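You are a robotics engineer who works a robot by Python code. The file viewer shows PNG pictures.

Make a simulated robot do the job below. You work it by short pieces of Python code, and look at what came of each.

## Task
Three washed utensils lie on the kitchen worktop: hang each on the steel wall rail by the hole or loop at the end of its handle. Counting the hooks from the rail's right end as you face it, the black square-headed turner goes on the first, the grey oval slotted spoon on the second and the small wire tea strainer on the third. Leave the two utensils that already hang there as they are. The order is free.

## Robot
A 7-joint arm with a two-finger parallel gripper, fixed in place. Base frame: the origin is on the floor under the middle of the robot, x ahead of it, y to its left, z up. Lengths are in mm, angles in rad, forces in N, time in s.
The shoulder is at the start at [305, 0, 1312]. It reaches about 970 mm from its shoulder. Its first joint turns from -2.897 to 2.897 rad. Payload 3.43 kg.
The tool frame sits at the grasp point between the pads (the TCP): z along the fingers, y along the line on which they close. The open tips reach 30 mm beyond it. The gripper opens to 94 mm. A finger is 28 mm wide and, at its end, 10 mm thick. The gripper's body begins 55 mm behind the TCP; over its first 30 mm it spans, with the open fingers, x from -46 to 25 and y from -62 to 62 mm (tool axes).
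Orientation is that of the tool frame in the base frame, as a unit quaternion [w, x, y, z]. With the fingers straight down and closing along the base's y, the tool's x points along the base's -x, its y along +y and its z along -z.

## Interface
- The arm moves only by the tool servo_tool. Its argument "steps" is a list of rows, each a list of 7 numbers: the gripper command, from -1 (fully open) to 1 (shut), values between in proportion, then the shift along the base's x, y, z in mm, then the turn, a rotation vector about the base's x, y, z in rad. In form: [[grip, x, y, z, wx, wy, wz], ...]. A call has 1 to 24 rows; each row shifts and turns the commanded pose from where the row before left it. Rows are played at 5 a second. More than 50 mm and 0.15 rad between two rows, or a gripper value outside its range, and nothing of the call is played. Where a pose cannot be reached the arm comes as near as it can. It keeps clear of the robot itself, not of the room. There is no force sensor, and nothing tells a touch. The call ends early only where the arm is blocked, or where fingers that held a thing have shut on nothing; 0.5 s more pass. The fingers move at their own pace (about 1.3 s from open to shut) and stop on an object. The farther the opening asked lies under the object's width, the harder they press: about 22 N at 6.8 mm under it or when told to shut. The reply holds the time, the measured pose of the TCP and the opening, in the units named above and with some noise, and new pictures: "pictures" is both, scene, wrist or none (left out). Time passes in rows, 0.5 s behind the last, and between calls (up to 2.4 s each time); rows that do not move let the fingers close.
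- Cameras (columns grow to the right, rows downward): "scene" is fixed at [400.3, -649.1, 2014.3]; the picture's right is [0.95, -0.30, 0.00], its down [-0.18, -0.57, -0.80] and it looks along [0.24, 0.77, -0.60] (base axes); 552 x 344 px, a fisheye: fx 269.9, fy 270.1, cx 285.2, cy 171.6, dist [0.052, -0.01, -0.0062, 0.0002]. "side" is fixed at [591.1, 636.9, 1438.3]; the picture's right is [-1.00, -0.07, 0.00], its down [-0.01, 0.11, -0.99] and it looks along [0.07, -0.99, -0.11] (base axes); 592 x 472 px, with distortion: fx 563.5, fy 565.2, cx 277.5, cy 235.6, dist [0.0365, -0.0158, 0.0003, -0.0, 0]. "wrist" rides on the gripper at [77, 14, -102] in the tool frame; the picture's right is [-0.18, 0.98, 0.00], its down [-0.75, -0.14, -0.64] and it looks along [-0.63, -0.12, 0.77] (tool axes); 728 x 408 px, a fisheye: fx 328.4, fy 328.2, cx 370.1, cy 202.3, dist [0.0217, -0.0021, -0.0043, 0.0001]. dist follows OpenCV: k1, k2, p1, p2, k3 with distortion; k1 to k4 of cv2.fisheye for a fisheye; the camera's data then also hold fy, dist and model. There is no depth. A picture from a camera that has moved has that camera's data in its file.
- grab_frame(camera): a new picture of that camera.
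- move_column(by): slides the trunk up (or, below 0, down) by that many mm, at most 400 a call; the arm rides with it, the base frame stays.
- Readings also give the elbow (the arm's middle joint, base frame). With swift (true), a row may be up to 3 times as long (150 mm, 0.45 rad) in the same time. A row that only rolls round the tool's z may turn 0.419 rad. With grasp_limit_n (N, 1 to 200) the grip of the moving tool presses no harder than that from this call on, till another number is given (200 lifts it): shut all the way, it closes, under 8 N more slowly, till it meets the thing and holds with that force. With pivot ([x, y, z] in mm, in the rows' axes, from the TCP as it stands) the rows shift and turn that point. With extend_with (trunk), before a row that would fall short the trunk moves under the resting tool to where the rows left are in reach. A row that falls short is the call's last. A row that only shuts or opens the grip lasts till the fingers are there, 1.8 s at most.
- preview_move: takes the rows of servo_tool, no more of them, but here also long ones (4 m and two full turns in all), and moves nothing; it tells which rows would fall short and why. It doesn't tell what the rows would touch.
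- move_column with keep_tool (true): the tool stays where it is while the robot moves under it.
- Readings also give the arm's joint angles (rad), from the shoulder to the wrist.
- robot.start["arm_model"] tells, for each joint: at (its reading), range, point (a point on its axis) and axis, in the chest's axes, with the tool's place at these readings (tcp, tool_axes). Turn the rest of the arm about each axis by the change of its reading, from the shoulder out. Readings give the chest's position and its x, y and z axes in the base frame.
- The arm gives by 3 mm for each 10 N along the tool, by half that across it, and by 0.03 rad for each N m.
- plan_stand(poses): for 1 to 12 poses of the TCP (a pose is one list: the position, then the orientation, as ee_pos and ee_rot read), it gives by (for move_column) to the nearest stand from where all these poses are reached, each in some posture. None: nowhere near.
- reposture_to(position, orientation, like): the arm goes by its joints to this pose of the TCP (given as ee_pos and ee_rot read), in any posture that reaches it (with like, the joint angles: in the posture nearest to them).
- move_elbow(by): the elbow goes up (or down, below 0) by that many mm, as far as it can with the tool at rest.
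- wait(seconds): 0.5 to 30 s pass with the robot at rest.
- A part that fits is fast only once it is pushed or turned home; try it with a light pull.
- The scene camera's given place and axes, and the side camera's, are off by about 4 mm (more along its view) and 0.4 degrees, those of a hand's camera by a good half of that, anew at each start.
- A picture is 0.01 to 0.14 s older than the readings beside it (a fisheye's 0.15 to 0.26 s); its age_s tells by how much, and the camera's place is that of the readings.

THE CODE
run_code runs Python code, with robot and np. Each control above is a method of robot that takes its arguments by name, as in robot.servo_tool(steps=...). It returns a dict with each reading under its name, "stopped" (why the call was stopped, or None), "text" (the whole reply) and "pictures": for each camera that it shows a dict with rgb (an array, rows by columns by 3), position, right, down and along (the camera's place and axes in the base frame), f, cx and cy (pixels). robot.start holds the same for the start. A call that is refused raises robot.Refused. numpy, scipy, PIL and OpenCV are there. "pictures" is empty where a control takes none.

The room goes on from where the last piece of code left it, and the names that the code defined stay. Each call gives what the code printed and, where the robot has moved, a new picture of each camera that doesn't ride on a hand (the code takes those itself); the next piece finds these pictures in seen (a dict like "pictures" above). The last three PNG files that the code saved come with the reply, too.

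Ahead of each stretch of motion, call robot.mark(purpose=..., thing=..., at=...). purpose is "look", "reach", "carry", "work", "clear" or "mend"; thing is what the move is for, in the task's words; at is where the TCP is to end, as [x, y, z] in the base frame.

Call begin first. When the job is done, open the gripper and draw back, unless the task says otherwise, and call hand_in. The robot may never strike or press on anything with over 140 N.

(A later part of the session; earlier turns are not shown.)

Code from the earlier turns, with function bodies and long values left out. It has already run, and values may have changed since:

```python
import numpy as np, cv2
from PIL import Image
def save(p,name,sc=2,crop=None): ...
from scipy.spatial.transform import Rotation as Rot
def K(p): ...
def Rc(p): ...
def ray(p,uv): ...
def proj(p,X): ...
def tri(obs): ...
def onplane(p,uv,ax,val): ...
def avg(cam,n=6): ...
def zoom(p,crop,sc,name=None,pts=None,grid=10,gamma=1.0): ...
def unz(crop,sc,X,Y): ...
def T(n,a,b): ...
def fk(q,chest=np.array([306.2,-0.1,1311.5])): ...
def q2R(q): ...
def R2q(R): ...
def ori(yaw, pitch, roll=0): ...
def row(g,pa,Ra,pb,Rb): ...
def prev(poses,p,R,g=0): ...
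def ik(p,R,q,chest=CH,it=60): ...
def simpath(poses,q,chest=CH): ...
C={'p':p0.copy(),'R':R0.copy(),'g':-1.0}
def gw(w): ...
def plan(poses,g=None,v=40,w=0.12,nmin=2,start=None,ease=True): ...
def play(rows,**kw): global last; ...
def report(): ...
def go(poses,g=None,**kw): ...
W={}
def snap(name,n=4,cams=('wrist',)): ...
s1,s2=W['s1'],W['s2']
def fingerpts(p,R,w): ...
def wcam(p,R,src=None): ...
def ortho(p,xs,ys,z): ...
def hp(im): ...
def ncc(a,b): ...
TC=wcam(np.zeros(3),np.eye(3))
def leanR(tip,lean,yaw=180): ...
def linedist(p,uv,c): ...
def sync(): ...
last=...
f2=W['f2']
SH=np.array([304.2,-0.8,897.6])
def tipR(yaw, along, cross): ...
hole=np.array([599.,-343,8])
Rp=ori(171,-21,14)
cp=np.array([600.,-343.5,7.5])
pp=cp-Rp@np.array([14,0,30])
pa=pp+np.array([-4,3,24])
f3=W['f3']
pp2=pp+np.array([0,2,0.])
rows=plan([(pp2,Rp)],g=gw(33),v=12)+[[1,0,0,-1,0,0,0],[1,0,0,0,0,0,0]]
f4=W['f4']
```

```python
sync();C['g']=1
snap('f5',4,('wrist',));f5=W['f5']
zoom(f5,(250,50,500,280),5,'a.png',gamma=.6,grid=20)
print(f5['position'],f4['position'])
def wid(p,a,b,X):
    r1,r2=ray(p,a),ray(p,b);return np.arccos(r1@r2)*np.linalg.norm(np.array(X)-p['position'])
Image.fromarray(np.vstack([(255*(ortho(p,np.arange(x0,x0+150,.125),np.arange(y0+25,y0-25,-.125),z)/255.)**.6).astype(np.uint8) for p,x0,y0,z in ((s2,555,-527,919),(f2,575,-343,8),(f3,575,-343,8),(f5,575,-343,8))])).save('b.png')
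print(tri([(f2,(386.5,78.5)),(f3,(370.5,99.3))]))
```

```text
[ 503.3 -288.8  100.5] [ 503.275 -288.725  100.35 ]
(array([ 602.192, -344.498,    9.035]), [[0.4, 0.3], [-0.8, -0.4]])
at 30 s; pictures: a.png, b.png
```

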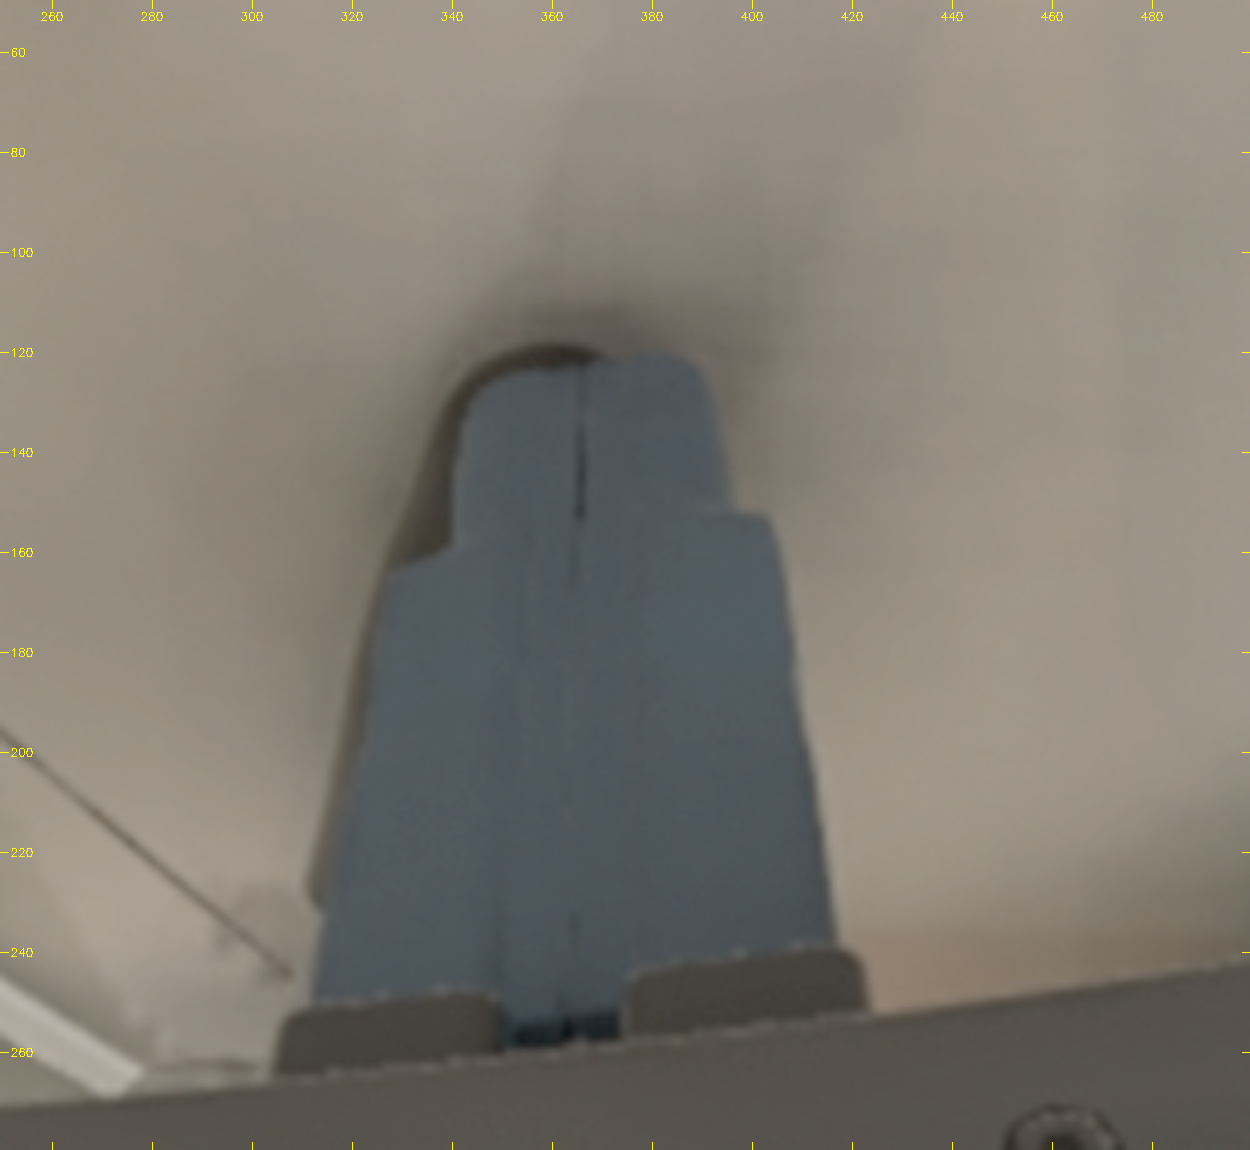

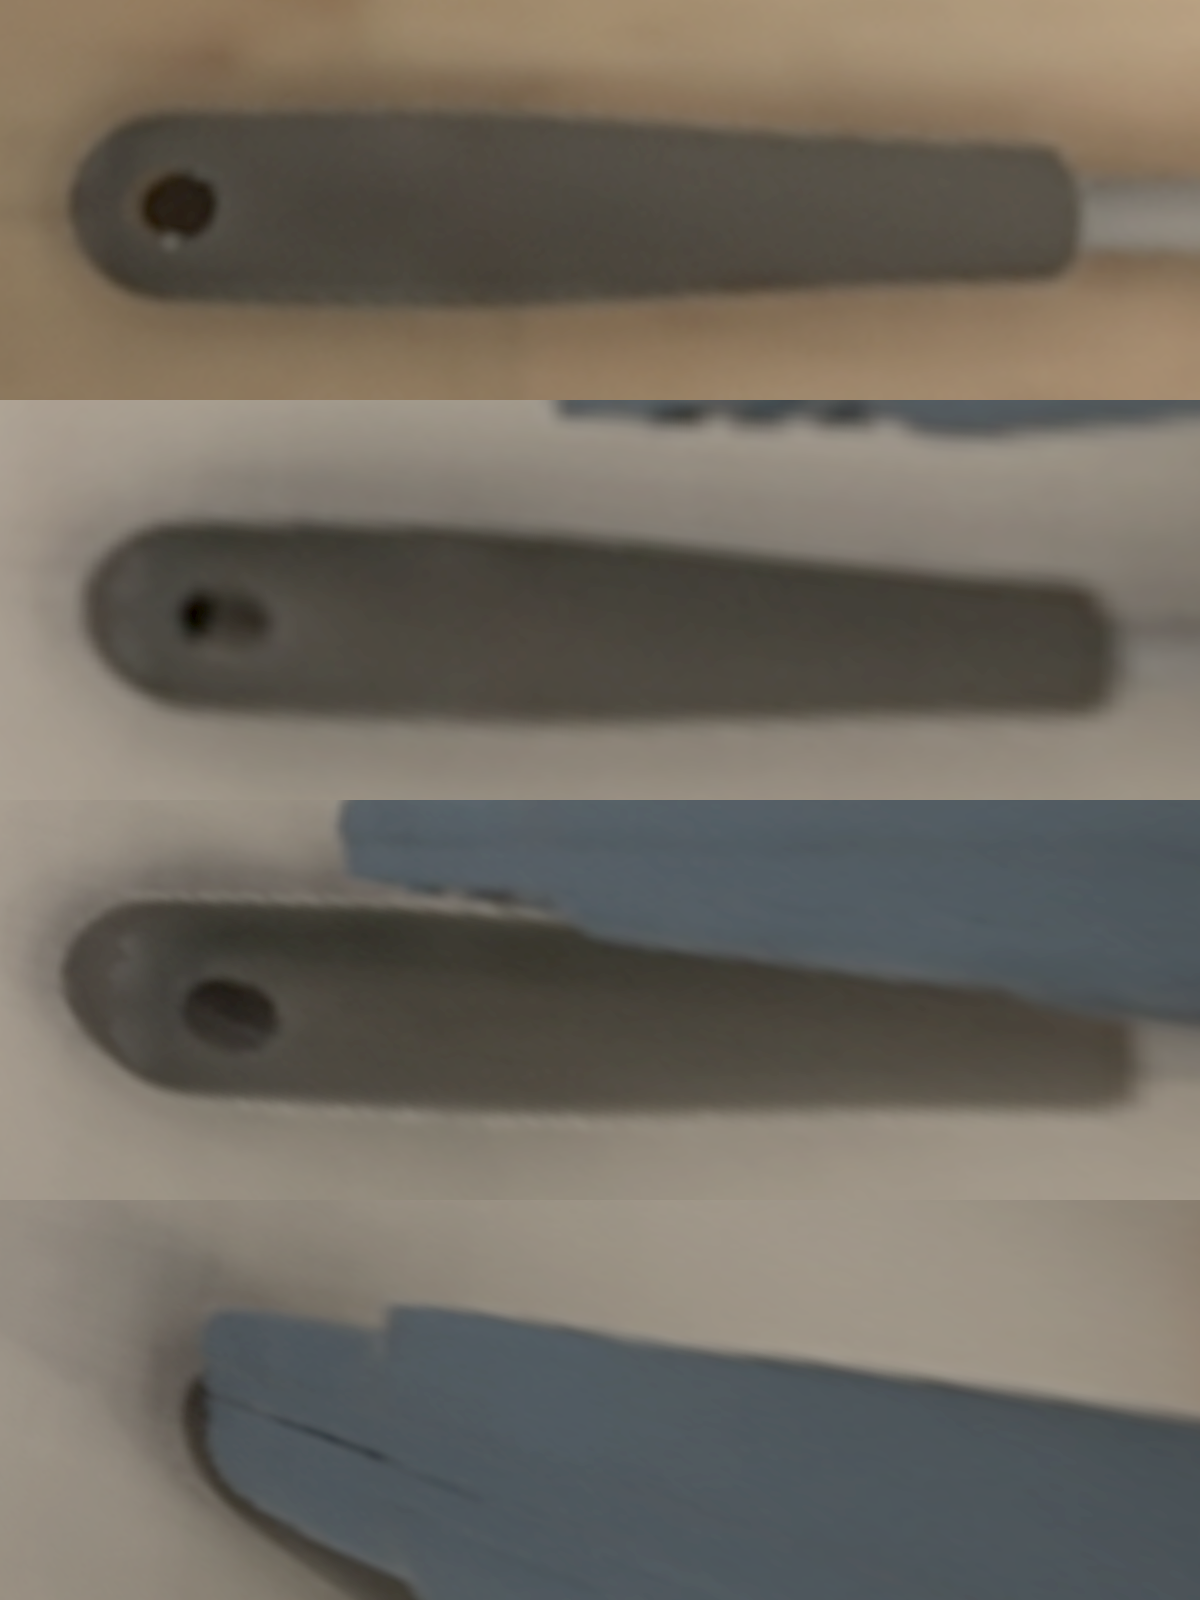

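```python
robot.mark(purpose='mend',thing='grey oval slotted spoon',at=[612,-330,62])
Rh=ori(178,-20,18)
rows=plan([(C['p']+[-3,3,16],C['R'])],v=16,nmin=1)
st=dict(p=C['p']+[-3,3,16],R=C['R'],g=1)
rows+=plan([((610,-328,60),Rh)],g=gw(26),start=st,v=8)+[[gw(26),0,0,0,0,0,0]]
play(rows)
snap('f6',4,('wrist',));f6=W['f6']
zoom(f6,(250,50,500,280),5,'a.png',gamma=.6,grid=10)
```

```text
STOPPED stopped in row 1: the held thing left the tool; the commanded pose is now the measured one
time_s: 30.6
ee_pos: [603.5, -333.3, 39.1]
ee_rot: [0.169, 0.053, 0.974, -0.137]
gripper_width: 0.0
joint angles: [1.201, 0.52, -1.874, 0.347, 0.421, -0.138, 0.422]
elbow: [407.6, -167.1, 541.0]
joints allow a turn about the tool's z of: [5.76, -4.712]
trunk travel left (down, up): [-12.0, 478.0]
chest position: [306.2, -0.3, 895.1]
chest axes: [[1.0, 0.0, -0.0013], [0.0, 1.0, 0.0004], [0.0013, -0.0004, 1.0]]
stopped in row 1: the held thing left the tool; the commanded pose is now the measured one
cmd [ 610. -328.   60.] err [ -6.5  -5.3 -20.9] [ 0.061 -0.02  -0.116]
at 31 s; pictures: scene, side, a.png
```

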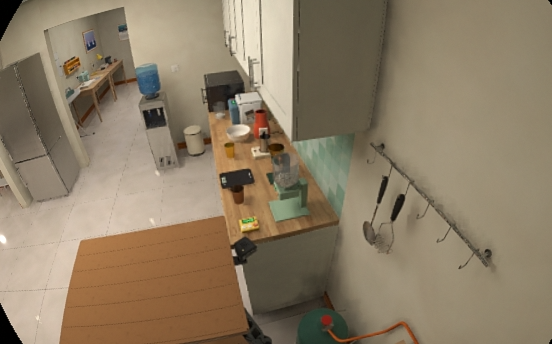

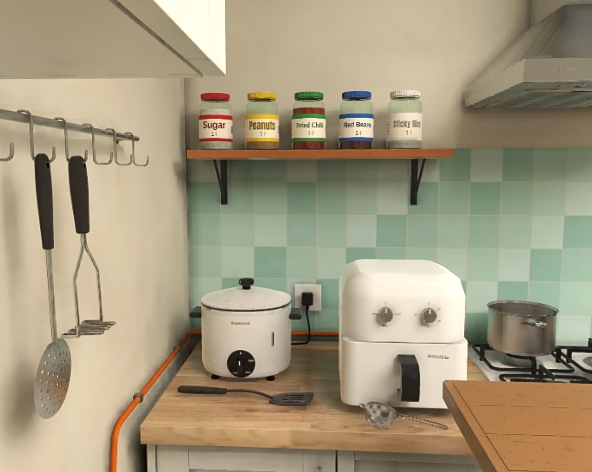

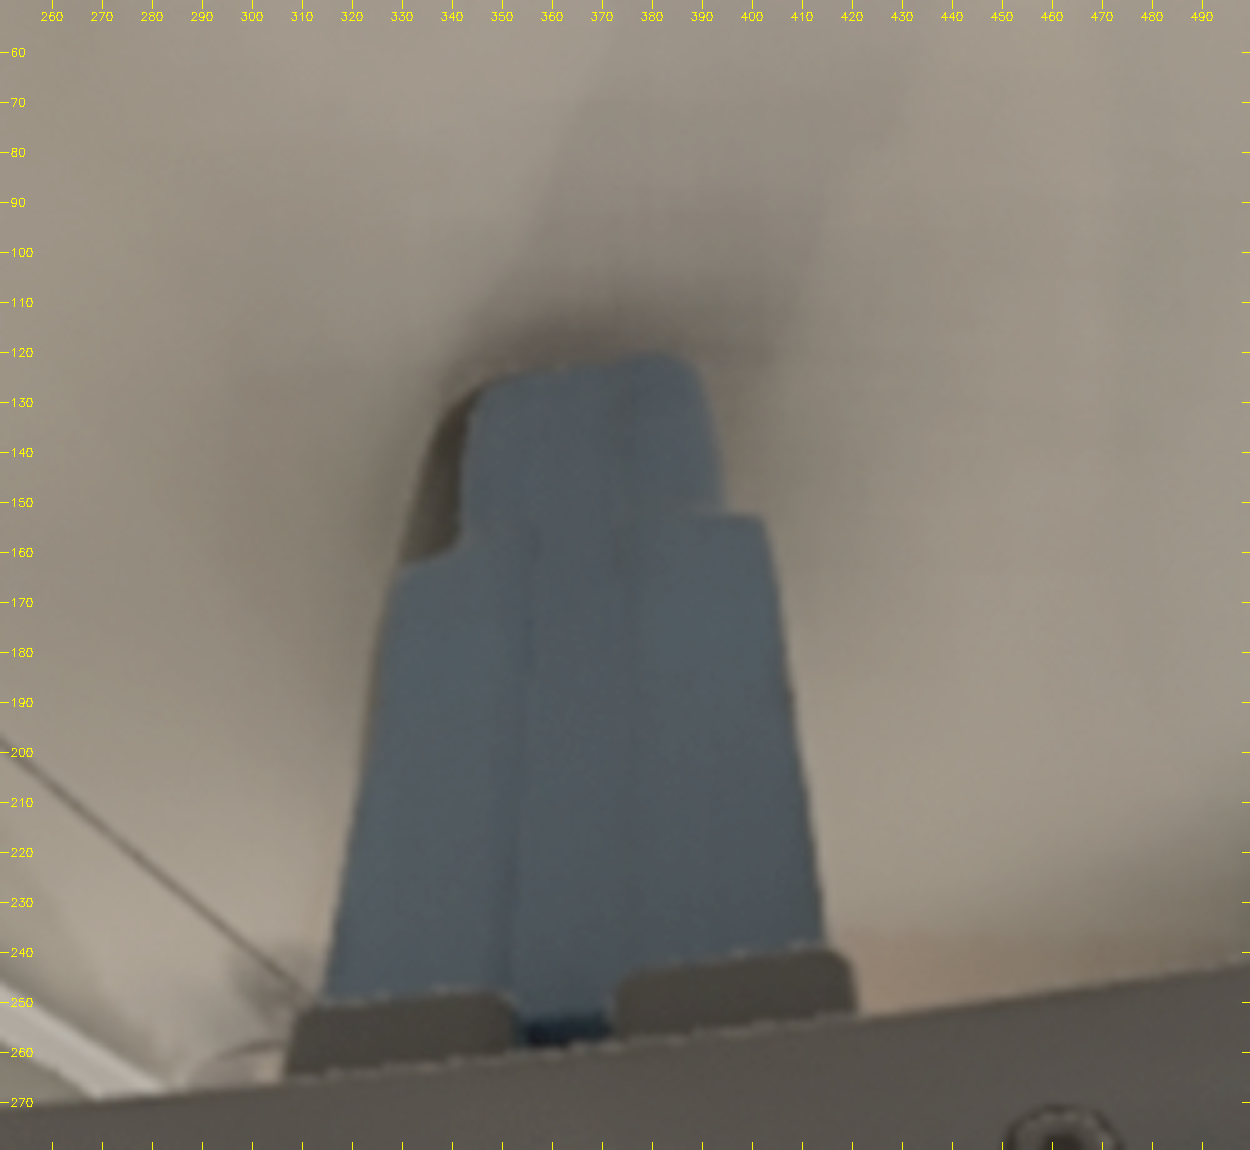

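```python
def play(rows,**kw):
    global last
    for i in range(0,len(rows),24):
        ch=rows[i:i+24]
        last=robot.servo_tool(steps=ch,**kw)
        for r_ in ch:
            C['p']=C['p']+np.array(r_[1:4]);C['R']=Rot.from_rotvec(r_[4:]).as_matrix()@C['R'];C['g']=r_[0]
        if last['stopped']: print('STOPPED',last['stopped']);sync();break
    report(); return last
sync();C['g']=.95
rows=plan([(C['p']+[-3,3,16],C['R'])],v=16,nmin=1)
st=dict(p=C['p']+[-3,3,16],R=C['R'],g=.95)
rows+=plan([((610,-328,60),Rh)],g=gw(26),start=st,v=8)+[[gw(26),0,0,0,0,0,0]]
play(rows,grasp_limit_n=200)
snap('f6',4,('wrist',));f6=W['f6']
zoom(f6,(250,50,500,280),5,'a.png',gamma=.6,grid=10)
```

```text
time_s: 32.1
ee_pos: [610.3, -329.0, 59.7]
ee_rot: [0.17, -0.01, 0.973, -0.158]
gripper_width: 25.7
joint angles: [1.489, 0.524, -1.925, 0.663, 0.141, -0.314, 0.375]
elbow: [355.8, -182.4, 545.1]
joints allow a turn about the tool's z of: [3.84, -4.363]
trunk travel left (down, up): [-12.0, 478.0]
chest position: [306.2, -0.3, 895.2]
chest axes: [[1.0, -0.0001, -0.0012], [0.0001, 1.0, 0.0004], [0.0012, -0.0004, 1.0]]
cmd [ 610. -328.   60.] err [ 0.3 -1.  -0.3] [-0.002 -0.002 -0.   ]
at 32 s; pictures: scene, side, a.png
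```

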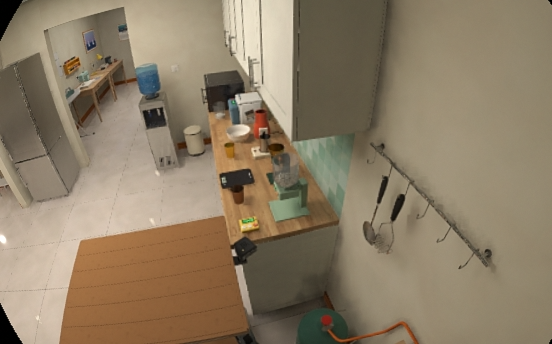

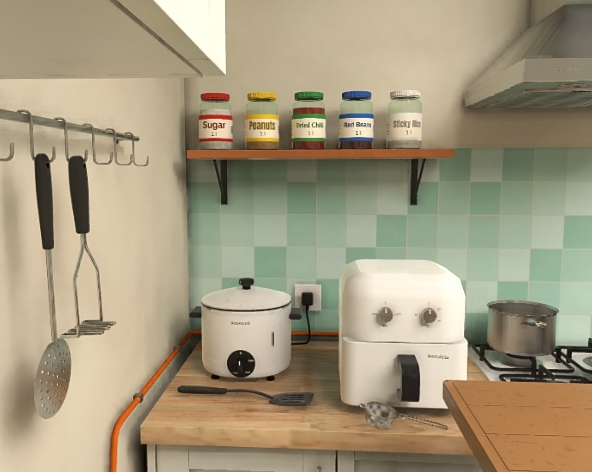

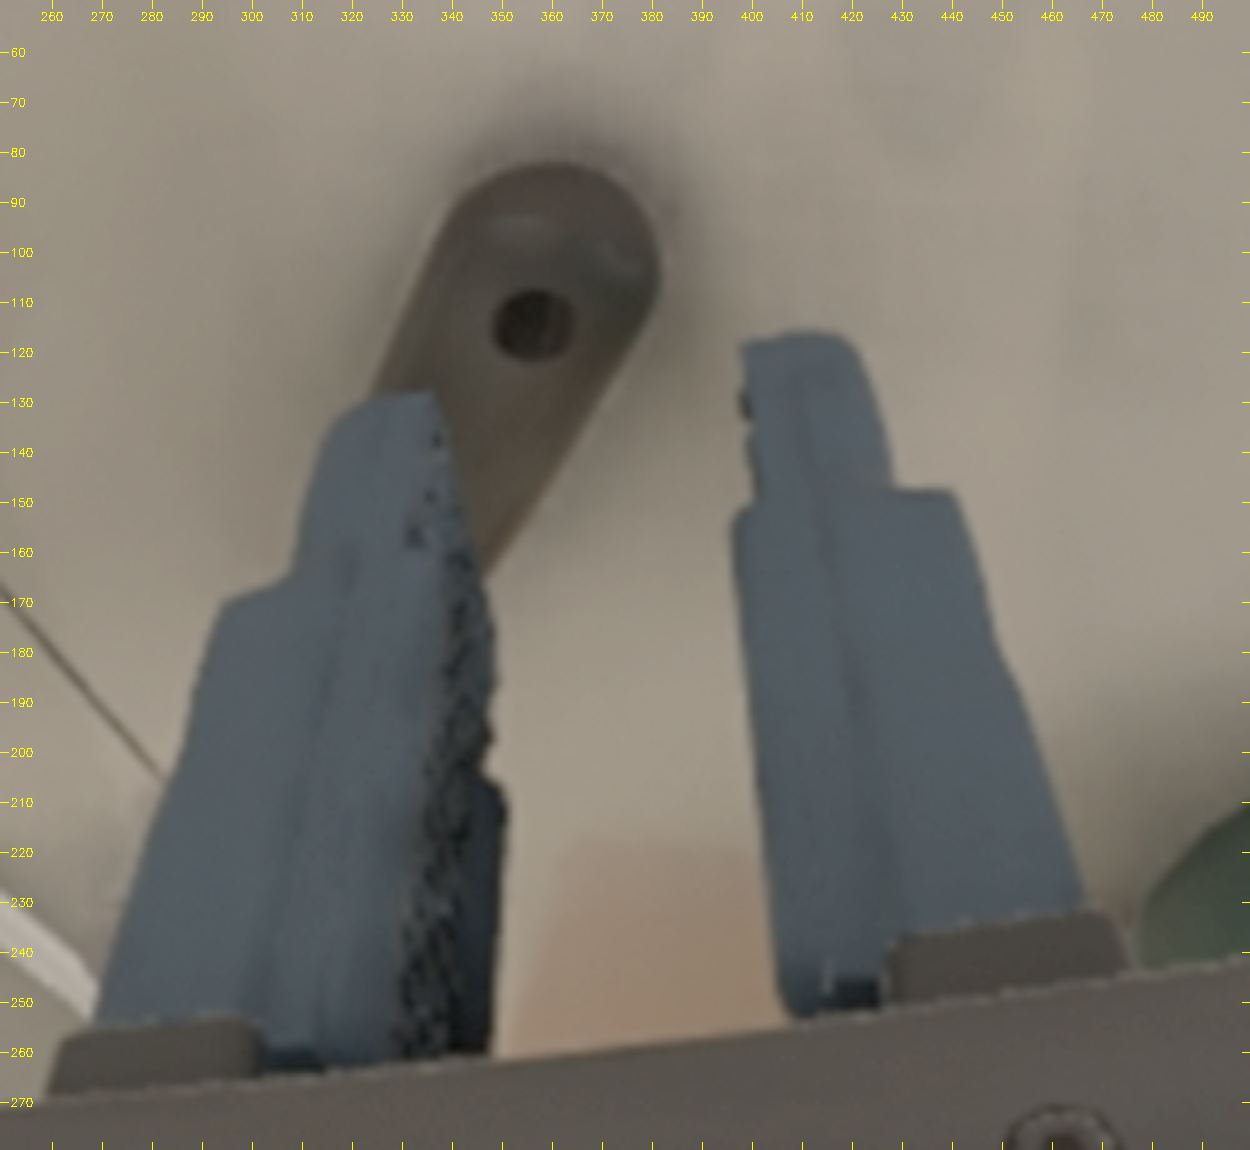

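```python
SH=np.array([304.2,0,896.6])
for z in (12,13.5,15): print(onplane(f6,(356.3,114.5),2,z))
print(onplane(f6,[(324,127),(337,96),(347,164),(379,113)],2,7))
cornerT=onplane(TC,(336,127.5),2,29);print(cornerT,onplane(TC,(397.5,118),2,29))
H=onplane(wcam(f6['ee'],f6['eR'],f6),(356.3,114.5),2,13.5);print(H)
Rh=ori(178,-22,17.5)
cT=np.array([14,-10,30.])
for z in (15,13,11,10,9):
    p=np.array([H[0]-1,H[1]+1,z])-Rh@cT;print(z,p,np.linalg.norm(p-208*Rh[:,2]-SH),fingerpts(p,Rh,20)[:,2].min(),prev([(p,Rh)],C['p'],C['R'])['text'])
```

```text
[ 617.538 -349.706   12.   ]
[ 615.964 -348.871   13.5  ]
[ 614.39  -348.036   15.   ]
[[ 633.727 -375.282    7.   ]
 [ 609.356 -359.467    7.   ]
 [ 669.911 -371.253    7.   ]
 [ 621.16  -339.672    7.   ]]
[ 14.429 -13.792  29.   ] [13.976 13.645 29.   ]
[ 618.122 -351.166   13.5  ]
15 [ 619.543 -330.761   43.523] 760.3051268841466 5.978826014871807 every row is in reach
13 [ 619.543 -330.761   41.523] 762.0659296943413 3.9788260148718066 every row is in reach
11 [ 619.543 -330.761   39.523] 763.8279102229004 1.9788260148718066 every row is in reach
10 [ 619.543 -330.761   38.523] 764.7093395877773 0.9788260148718066 would fall short: row 1 (row 1: the arm is stretched; short by 3.0 mm and 0.0 rad; no clear posture reaches the last pose from here; with extend_with the robot looks for a place from which the rows are in reach)
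9 [ 619.543 -330.761   37.523] 765.5910603383935 -0.02117398512819335 would fall short: row 1 (row 1: the arm is stretched; short by 5.0 mm and 0.0 rad; no clear posture reaches the last pose from here; with extend_with the robot looks for a place from which the rows are in reach)
at 32 s; pictures: scene, side
```

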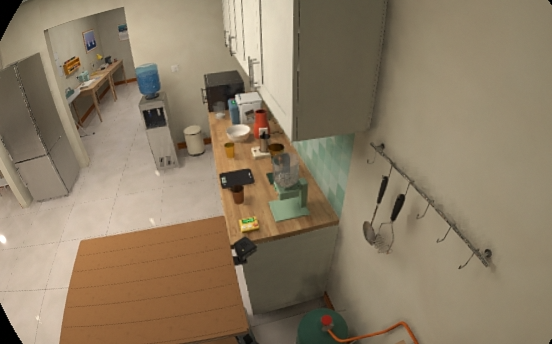

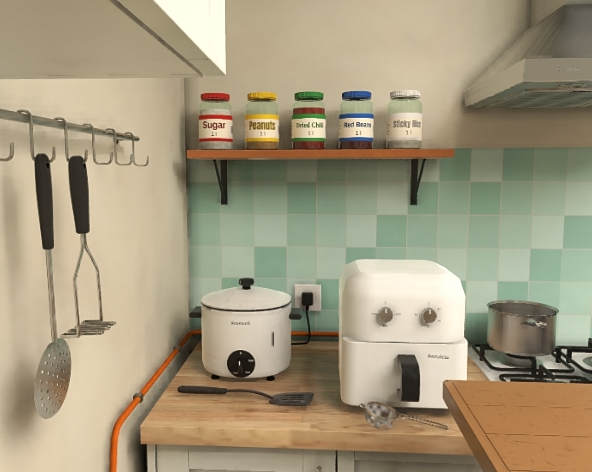

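```python
def corner_to(x,y,z,R=None):
    R=Rh if R is None else R
    return (np.array([x,y,z])-R@cT,R)
go([corner_to(614.5,-346.5,17)],g=gw(20),v=7)
snap('f7',4,('wrist',));f7=W['f7']
print(f7['ee']+f7['eR']@cT)
zoom(f7,(300,70,440,190),8,'a.png',gamma=.6,grid=10)
```

```text
time_s: 34.0
ee_pos: [618.1, -327.7, 43.5]
ee_rot: [0.188, -0.011, 0.97, -0.152]
gripper_width: 20.0
joint angles: [1.274, 0.501, -1.801, 0.433, 0.15, -0.152, 0.429]
elbow: [396.1, -168.6, 540.1]
joints allow a turn about the tool's z of: [5.934, -4.887]
trunk travel left (down, up): [-12.0, 478.0]
chest position: [306.2, -0.2, 895.2]
chest axes: [[1.0, 0.0, -0.0013], [0.0, 1.0, 0.0004], [0.0013, -0.0004, 1.0]]
cmd [ 616.921 -327.094   45.523] err [ 1.179 -0.606 -2.023] [ 0.001 -0.005 -0.001]
[ 615.783 -347.062   14.939]
at 34 s; pictures: scene, side, a.png
```

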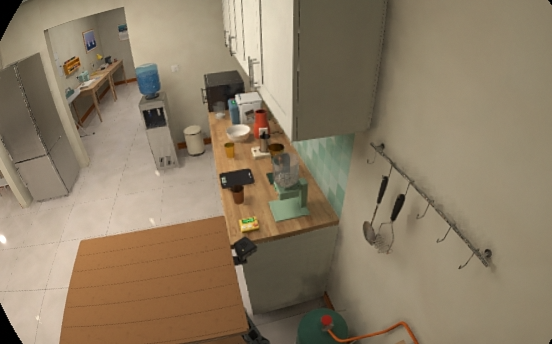

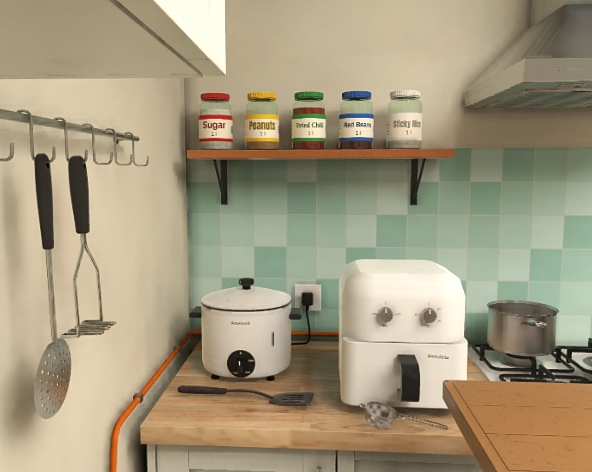

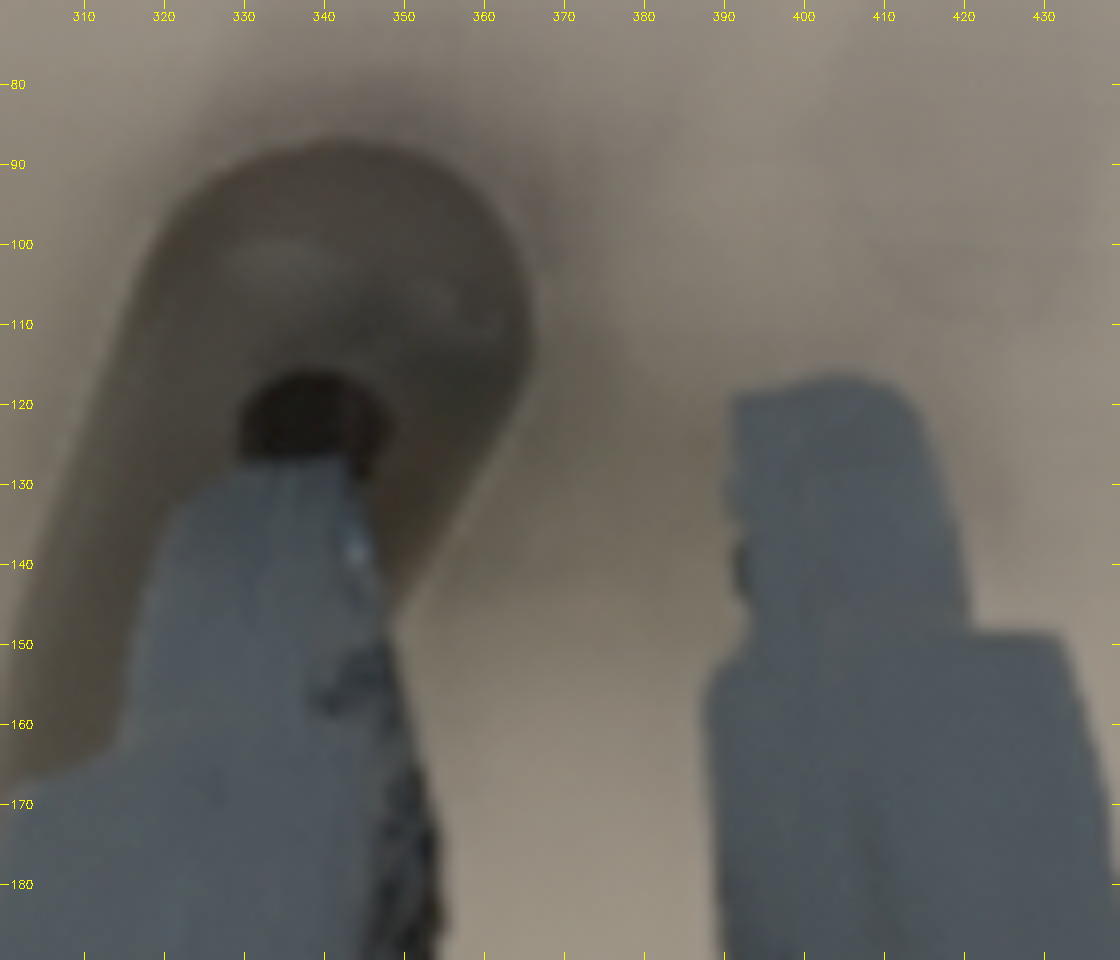

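```python
robot.mark(purpose='mend',thing='grey oval slotted spoon',at=[535,-255,38])
g=gw(20)
play([[g,0,0,-3,0,0,0],[g,0,0,-2.5,0,0,0],[g,-1.5,1.2,-1,0,0,0],[g,-4,3,-.5,0,0,0],[g,-5,4,0,0,0,0],[g,-5,4,0,0,0,0]])
snap('f8',4,('wrist',));f8=W['f8']
print(f8['ee']+f8['eR']@cT)
zoom(f8,(260,60,460,260),5,'a.png',gamma=.6,grid=10)
```

```text
time_s: 35.7
ee_pos: [603.0, -316.0, 37.4]
ee_rot: [0.186, -0.01, 0.971, -0.152]
gripper_width: 20.0
joint angles: [1.384, 0.45, -1.751, 0.494, 0.059, -0.176, 0.36]
elbow: [376.7, -157.8, 531.7]
joints allow a turn about the tool's z of: [5.934, -4.712]
trunk travel left (down, up): [-12.0, 478.0]
chest position: [306.2, -0.2, 895.2]
chest axes: [[1.0, 0.0001, -0.0012], [-0.0001, 1.0, 0.0004], [0.0012, -0.0004, 1.0]]
cmd [ 601.421 -314.894   38.523] err [ 1.579 -1.106 -1.123] [ 0.002 -0.001 -0.004]
[ 600.52  -335.337    8.836]
at 36 s; pictures: scene, side, a.png
```

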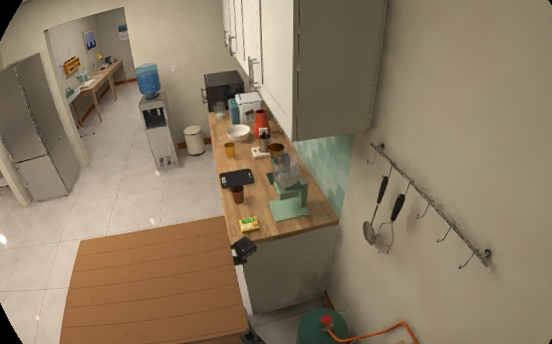

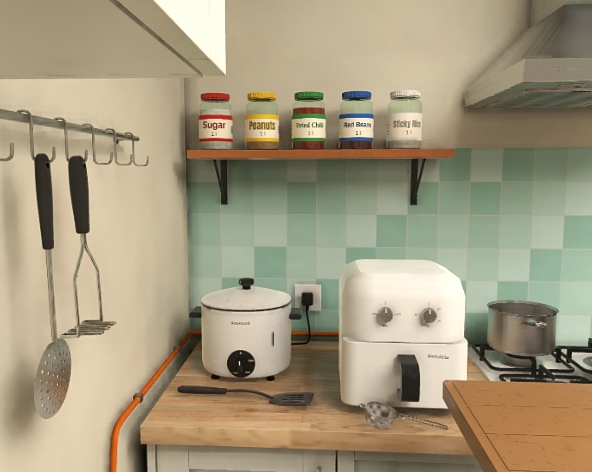

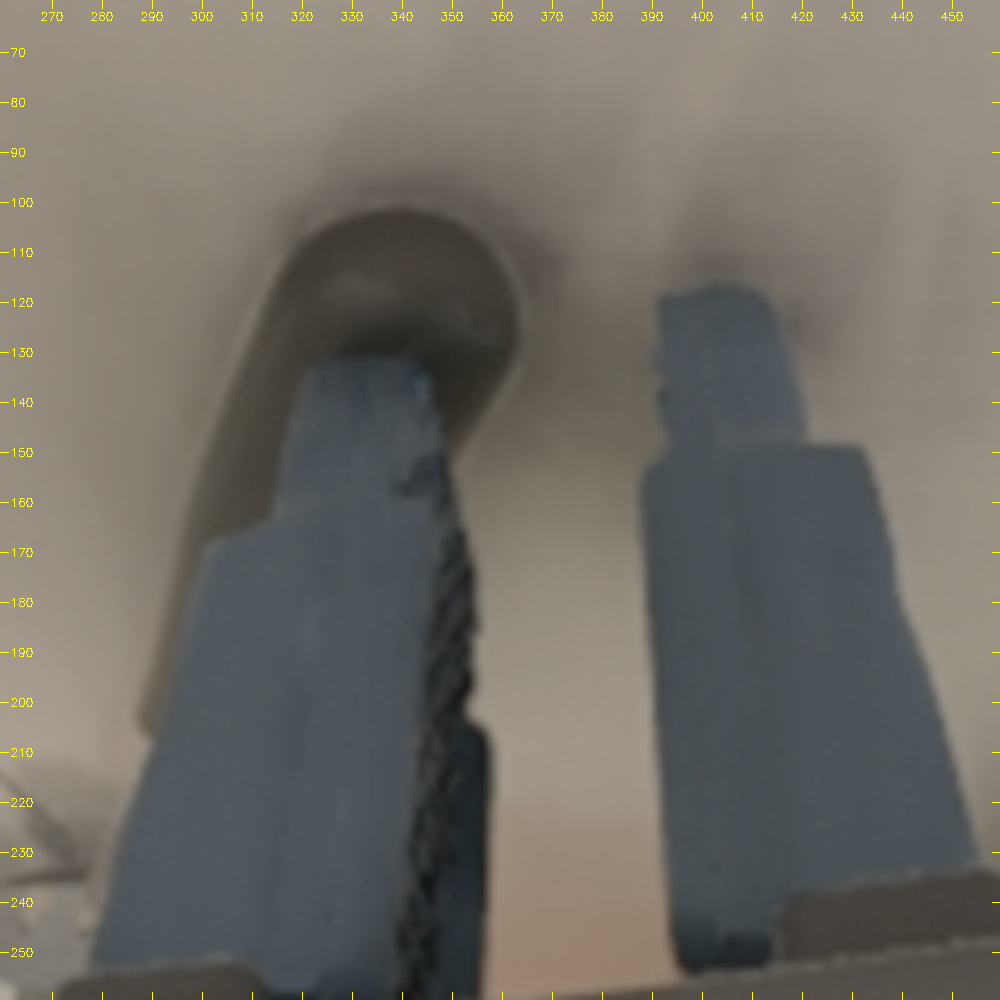

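```python
tgt=C['p']+[-88,68,0]
print(prev([(tgt,Rh),((545,-288,70),ori(147,0)),((545,-288,30),ori(147,3))],C['p'],C['R'])['text'])
go([(tgt,Rh)],v=12)
snap('f9',4,('wrist',));f9=W['f9']
print(f9['ee']+f9['eR']@cT)
zoom(f9,(220,60,460,280),5,'a.png',gamma=.6,grid=10)
```

```text
would fall short: row 1 (row 1: the arm would meet the robot's body; short by 9.0 mm and 0.0 rad; another posture of the arm reaches the last pose; with extend_with the robot looks for a place from which the rows are in reach)
time_s: 38.0
ee_pos: [522.6, -253.7, 38.2]
ee_rot: [0.186, -0.01, 0.971, -0.152]
gripper_width: 20.0
joint angles: [2.211, 0.384, -2.257, 0.909, -0.169, -0.316, 0.267]
elbow: [255.7, -120.3, 512.2]
out of reach, approached as far as the arm can: row 10 (row 10: the arm would meet the robot's body; short by 4.0 mm and 0.0 rad)
joints allow a turn about the tool's z of: [3.665, 0.0]
trunk travel left (down, up): [-12.0, 478.0]
chest position: [306.1, -0.1, 895.2]
chest axes: [[1.0, 0.0, -0.0011], [0.0, 1.0, 0.0002], [0.0011, -0.0002, 1.0]]
cmd [ 513.421 -246.894   38.523] err [ 9.179 -6.806 -0.323] [ 0.002 -0.001 -0.004]
[ 520.12  -273.037    9.636]
at 38 s; pictures: scene, side, a.png
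```

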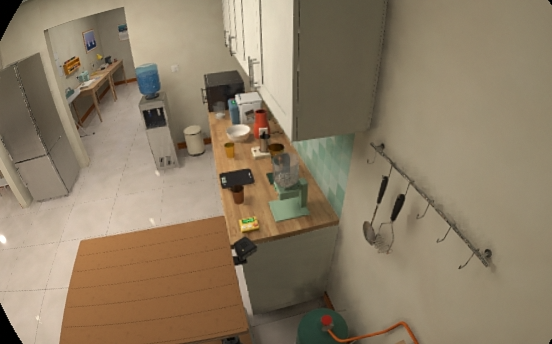

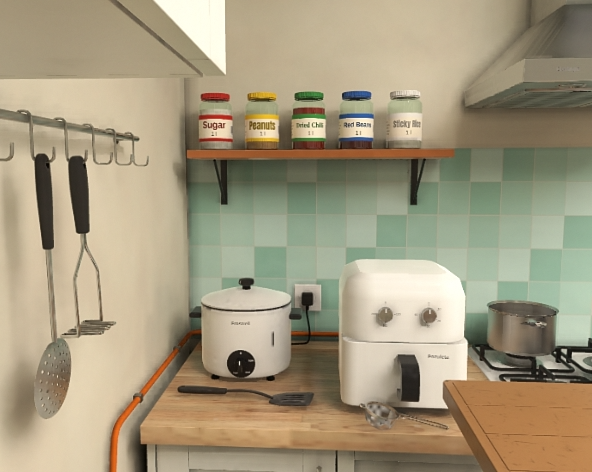

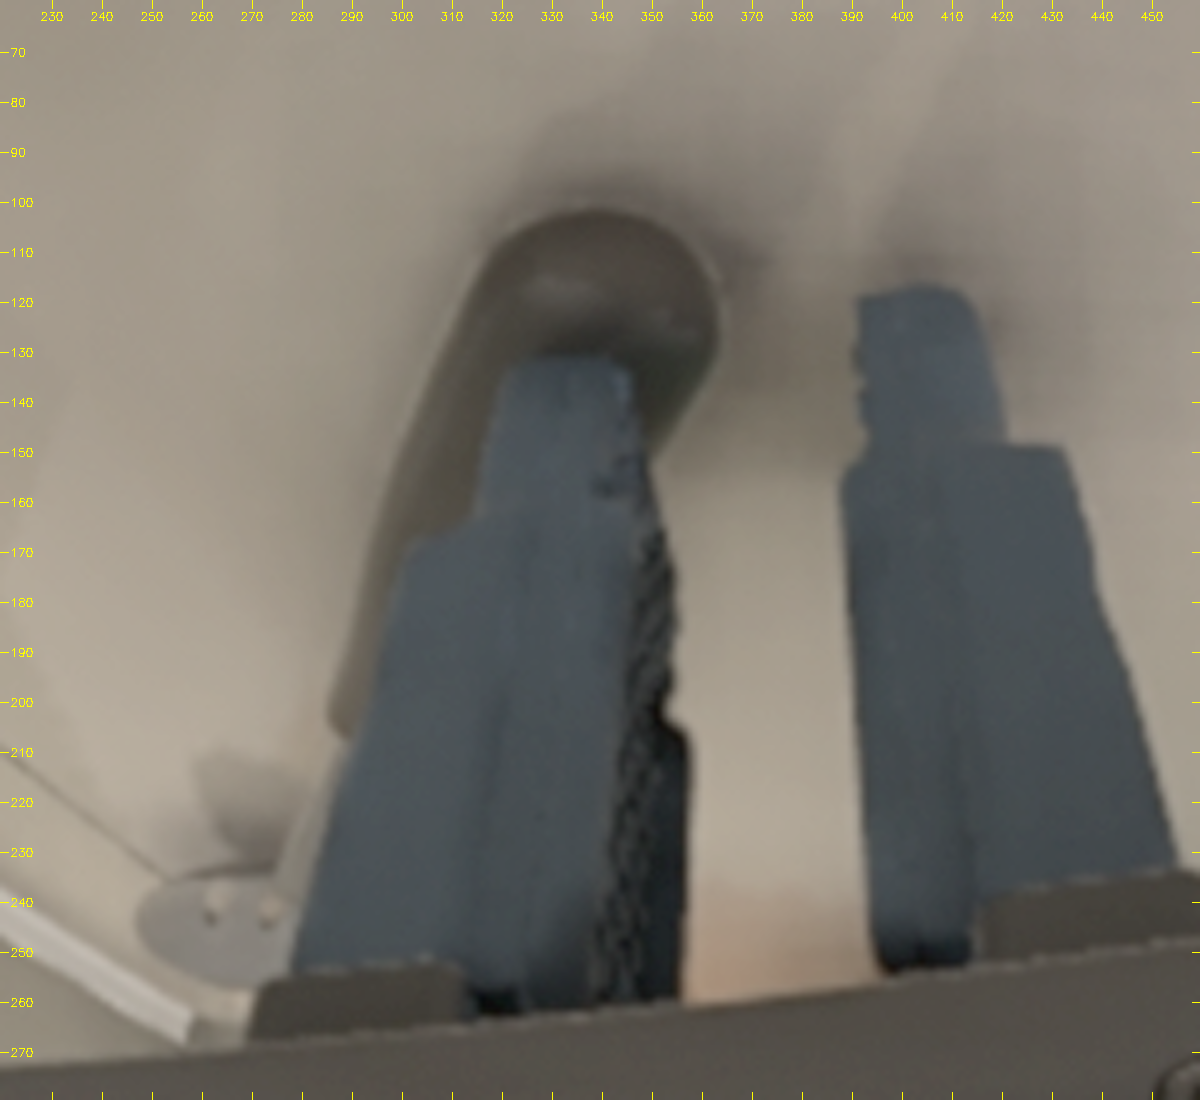

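```python
sync();C['p']+=[-1,1,0]
print(onplane(f9,[(287,204),(281,225)],2,9))
path=[(C['p']+[3,-2,18],Rh),((549,-291,62),ori(147,0))]
print(prev(path+[((551,-292,30),ori(147,0))],C['p'],C['R'])['text'])
robot.mark(purpose='mend',thing='grey oval slotted spoon',at=[551,-292,31])
rows=plan(path,g=gw(42),v=15);rows[0][0]=gw(20)
play(rows)
snap('f10',4,('wrist',));f10=W['f10']
zoom(f10,(250,0,480,280),4,'a.png',gamma=.6,grid=10)
```

```text
[[ 616.821 -348.862    9.   ]
 [ 668.526 -381.261    9.   ]]
every row is in reach
time_s: 40.5
ee_pos: [550.3, -291.5, 62.1]
ee_rot: [0.001, 0.283, 0.959, -0.001]
gripper_width: 42.8
joint angles: [1.611, 0.476, -1.717, 0.764, 0.672, -0.808, 0.197]
elbow: [335.1, -179.7, 534.7]
joints allow a turn about the tool's z of: [3.142, -3.491]
trunk travel left (down, up): [-12.0, 478.0]
chest position: [306.2, -0.3, 895.2]
chest axes: [[1.0, 0.0, -0.0012], [0.0, 1.0, 0.0004], [0.0012, -0.0004, 1.0]]
cmd [ 549. -291.   62.] err [ 1.3 -0.5  0.1] [-0.002 -0.001  0.002]
at 41 s; pictures: scene, side, a.png
```

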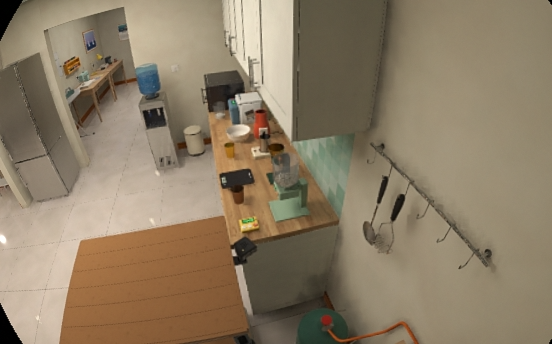

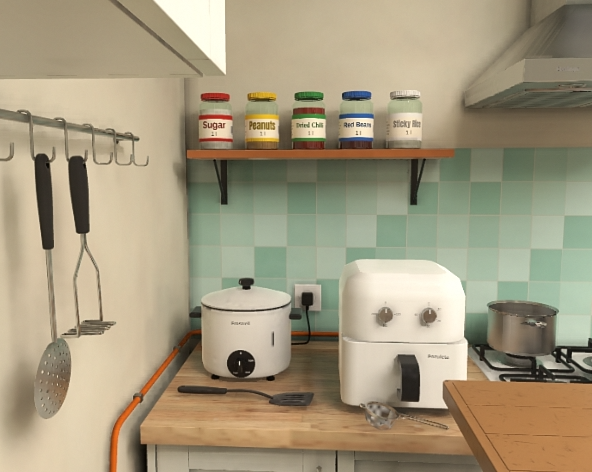

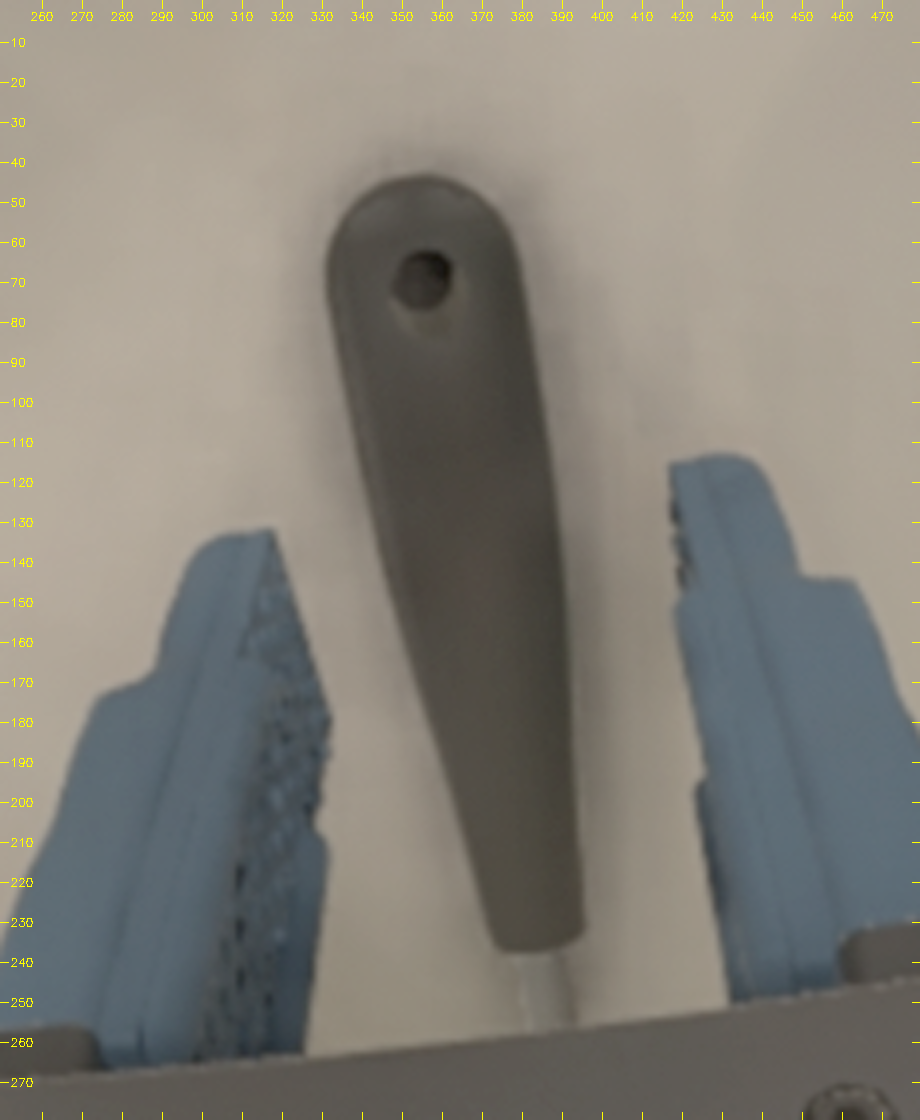

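```python
hT=onplane(TC,(355.3,69.3),2,62-13.5);sT=onplane(TC,(384.5,235),2,62-8);print(hT,sT)
dyaw=np.degrees(np.arctan2(hT[1]-sT[1],hT[0]-sT[0]));gT=hT+(sT-hT)*33/109.;print(dyaw,gT)
pg=C['p']+C['R']@np.array([gT[0],gT[1],0]);pg[2]=30.5;Rg=ori(147-dyaw,0)
t=prev([(pg,Rg)],C['p'],C['R'])['text'];print(pg,t)
if t.startswith('every'):
    play(plan([(pg,Rg)],g=gw(33),v=14)+[[1,0,0,0,0,0,0]],grasp_limit_n=200)
    snap('f11',4)
    if not last['stopped'] and last['gripper_width']>18:
        go([(pg+[-6,4,40],Rg)],v=12)
        snap('f12',4)
        Image.fromarray(np.hstack([zoom(W[k],(270,0,470,280),4,gamma=.6,grid=20) for k in ('f11','f12')])).save('a.png')
```

```text
[33.422 -1.818 48.5  ] [-81.522  -6.57   54.   ]
2.3674138152252726 [-1.378 -3.257 50.165]
[ 548.382 -294.482   30.5  ] every row is in reach
time_s: 42.6
ee_pos: [549.2, -295.5, 31.1]
ee_rot: [0.0, 0.303, 0.953, -0.001]
gripper_width: 24.7
joint angles: [1.168, 0.492, -1.456, 0.304, 0.981, -0.6, -0.002]
elbow: [414.2, -163.2, 546.5]
joints allow a turn about the tool's z of: [2.967, -3.142]
trunk travel left (down, up): [-12.0, 478.0]
chest position: [306.2, -0.2, 895.2]
chest axes: [[1.0, 0.0, -0.0013], [0.0, 1.0, 0.0004], [0.0013, -0.0004, 1.0]]
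cmd [ 548.382 -294.482   30.5  ] err [ 0.818 -1.018  0.6  ] [-0.002  0.001  0.002]
time_s: 44.3
ee_pos: [542.5, -292.5, 69.8]
ee_rot: [0.001, 0.301, 0.954, -0.003]
gripper_width: 24.7
joint angles: [1.71, 0.48, -1.787, 0.853, 0.635, -0.85, 0.265]
elbow: [315.9, -182.1, 534.6]
joints allow a turn about the tool's z of: [3.142, -3.665]
trunk travel left (down, up): [-12.0, 478.0]
chest position: [306.2, -0.3, 895.0]
chest axes: [[1.0, 0.0, -0.0012], [0.0, 1.0, 0.0004], [0.0012, -0.0004, 1.0]]
cmd [ 542.382 -290.482   70.5  ] err [ 0.118 -2.018 -0.7  ] [-0.006 -0.     0.006]
at 44 s; pictures: scene, side, a.png
```

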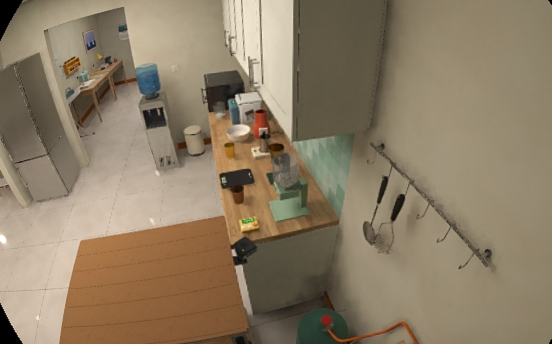

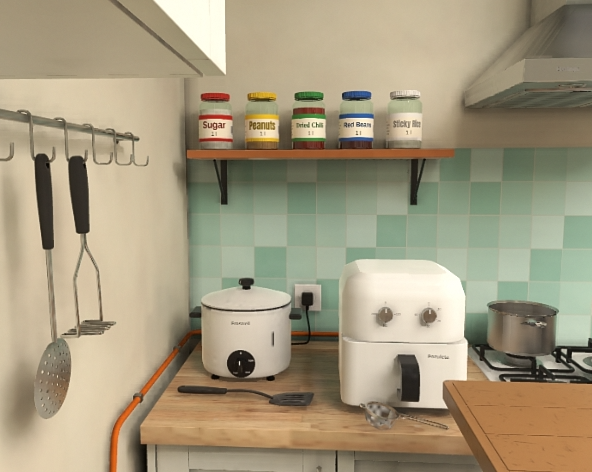

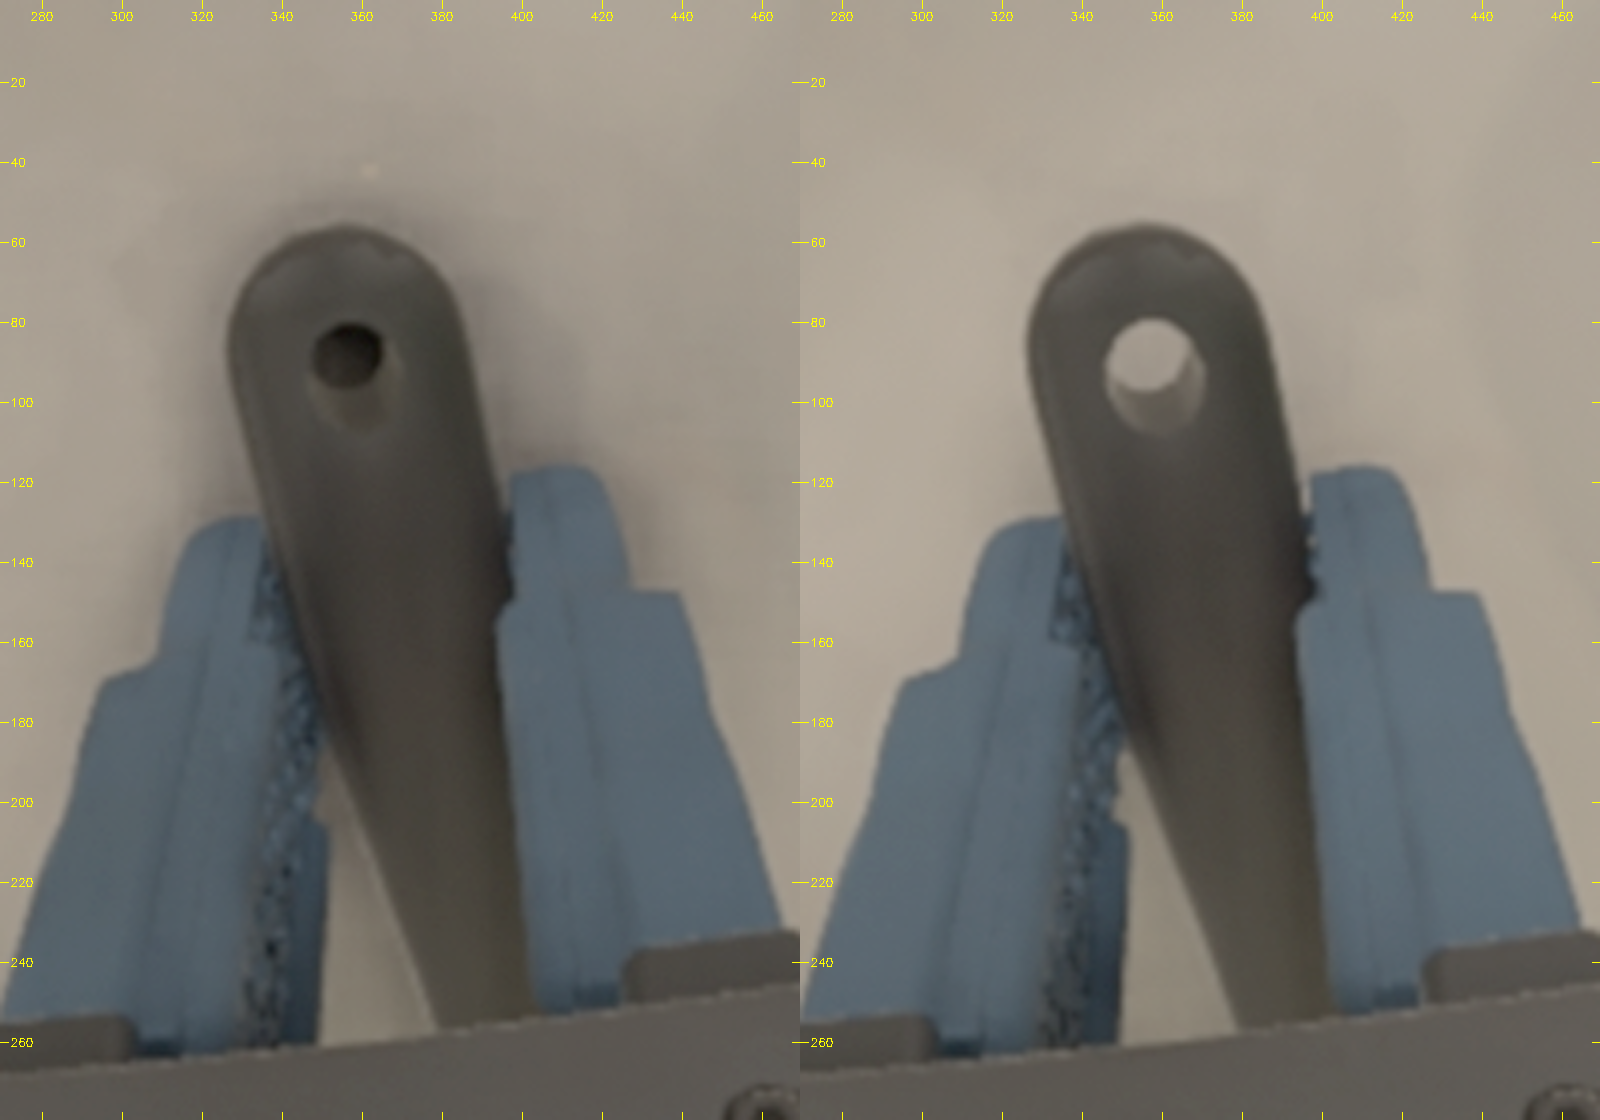

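```python
robot.mark(purpose='carry',thing='grey oval slotted spoon',at=[888,-374,1503])
path=[((518,-315,100),ori(160,0)),((512,-325,220),ori(166,0))]
t=prev(path,C['p'],C['R'],g=1)['text'];print(t)
if t.startswith('every'):
    go(path,v=30,w=.07)
    snap('f13',3)
    zoom(W['f13'],(0,0,728,408),2,'a.png',gamma=.8,grid=40)
```

```text
every row is in reach
time_s: 46.5
ee_pos: [512.1, -326.7, 219.3]
ee_rot: [0.0, 0.12, 0.993, 0.001]
gripper_width: 24.7
joint angles: [2.103, 0.749, -2.079, 1.504, 0.7, -1.18, 0.049]
elbow: [200.2, -240.4, 590.3]
joints allow a turn about the tool's z of: [3.665, -3.491]
trunk travel left (down, up): [-12.0, 478.0]
chest position: [306.1, -0.4, 895.7]
chest axes: [[1.0, 0.0, -0.0011], [0.0, 1.0, 0.0006], [0.0011, -0.0006, 1.0]]
cmd [ 512. -325.  220.] err [ 0.1 -1.7 -0.7] [ 0.002 -0.     0.004]
at 46 s; pictures: scene, side, a.png
```

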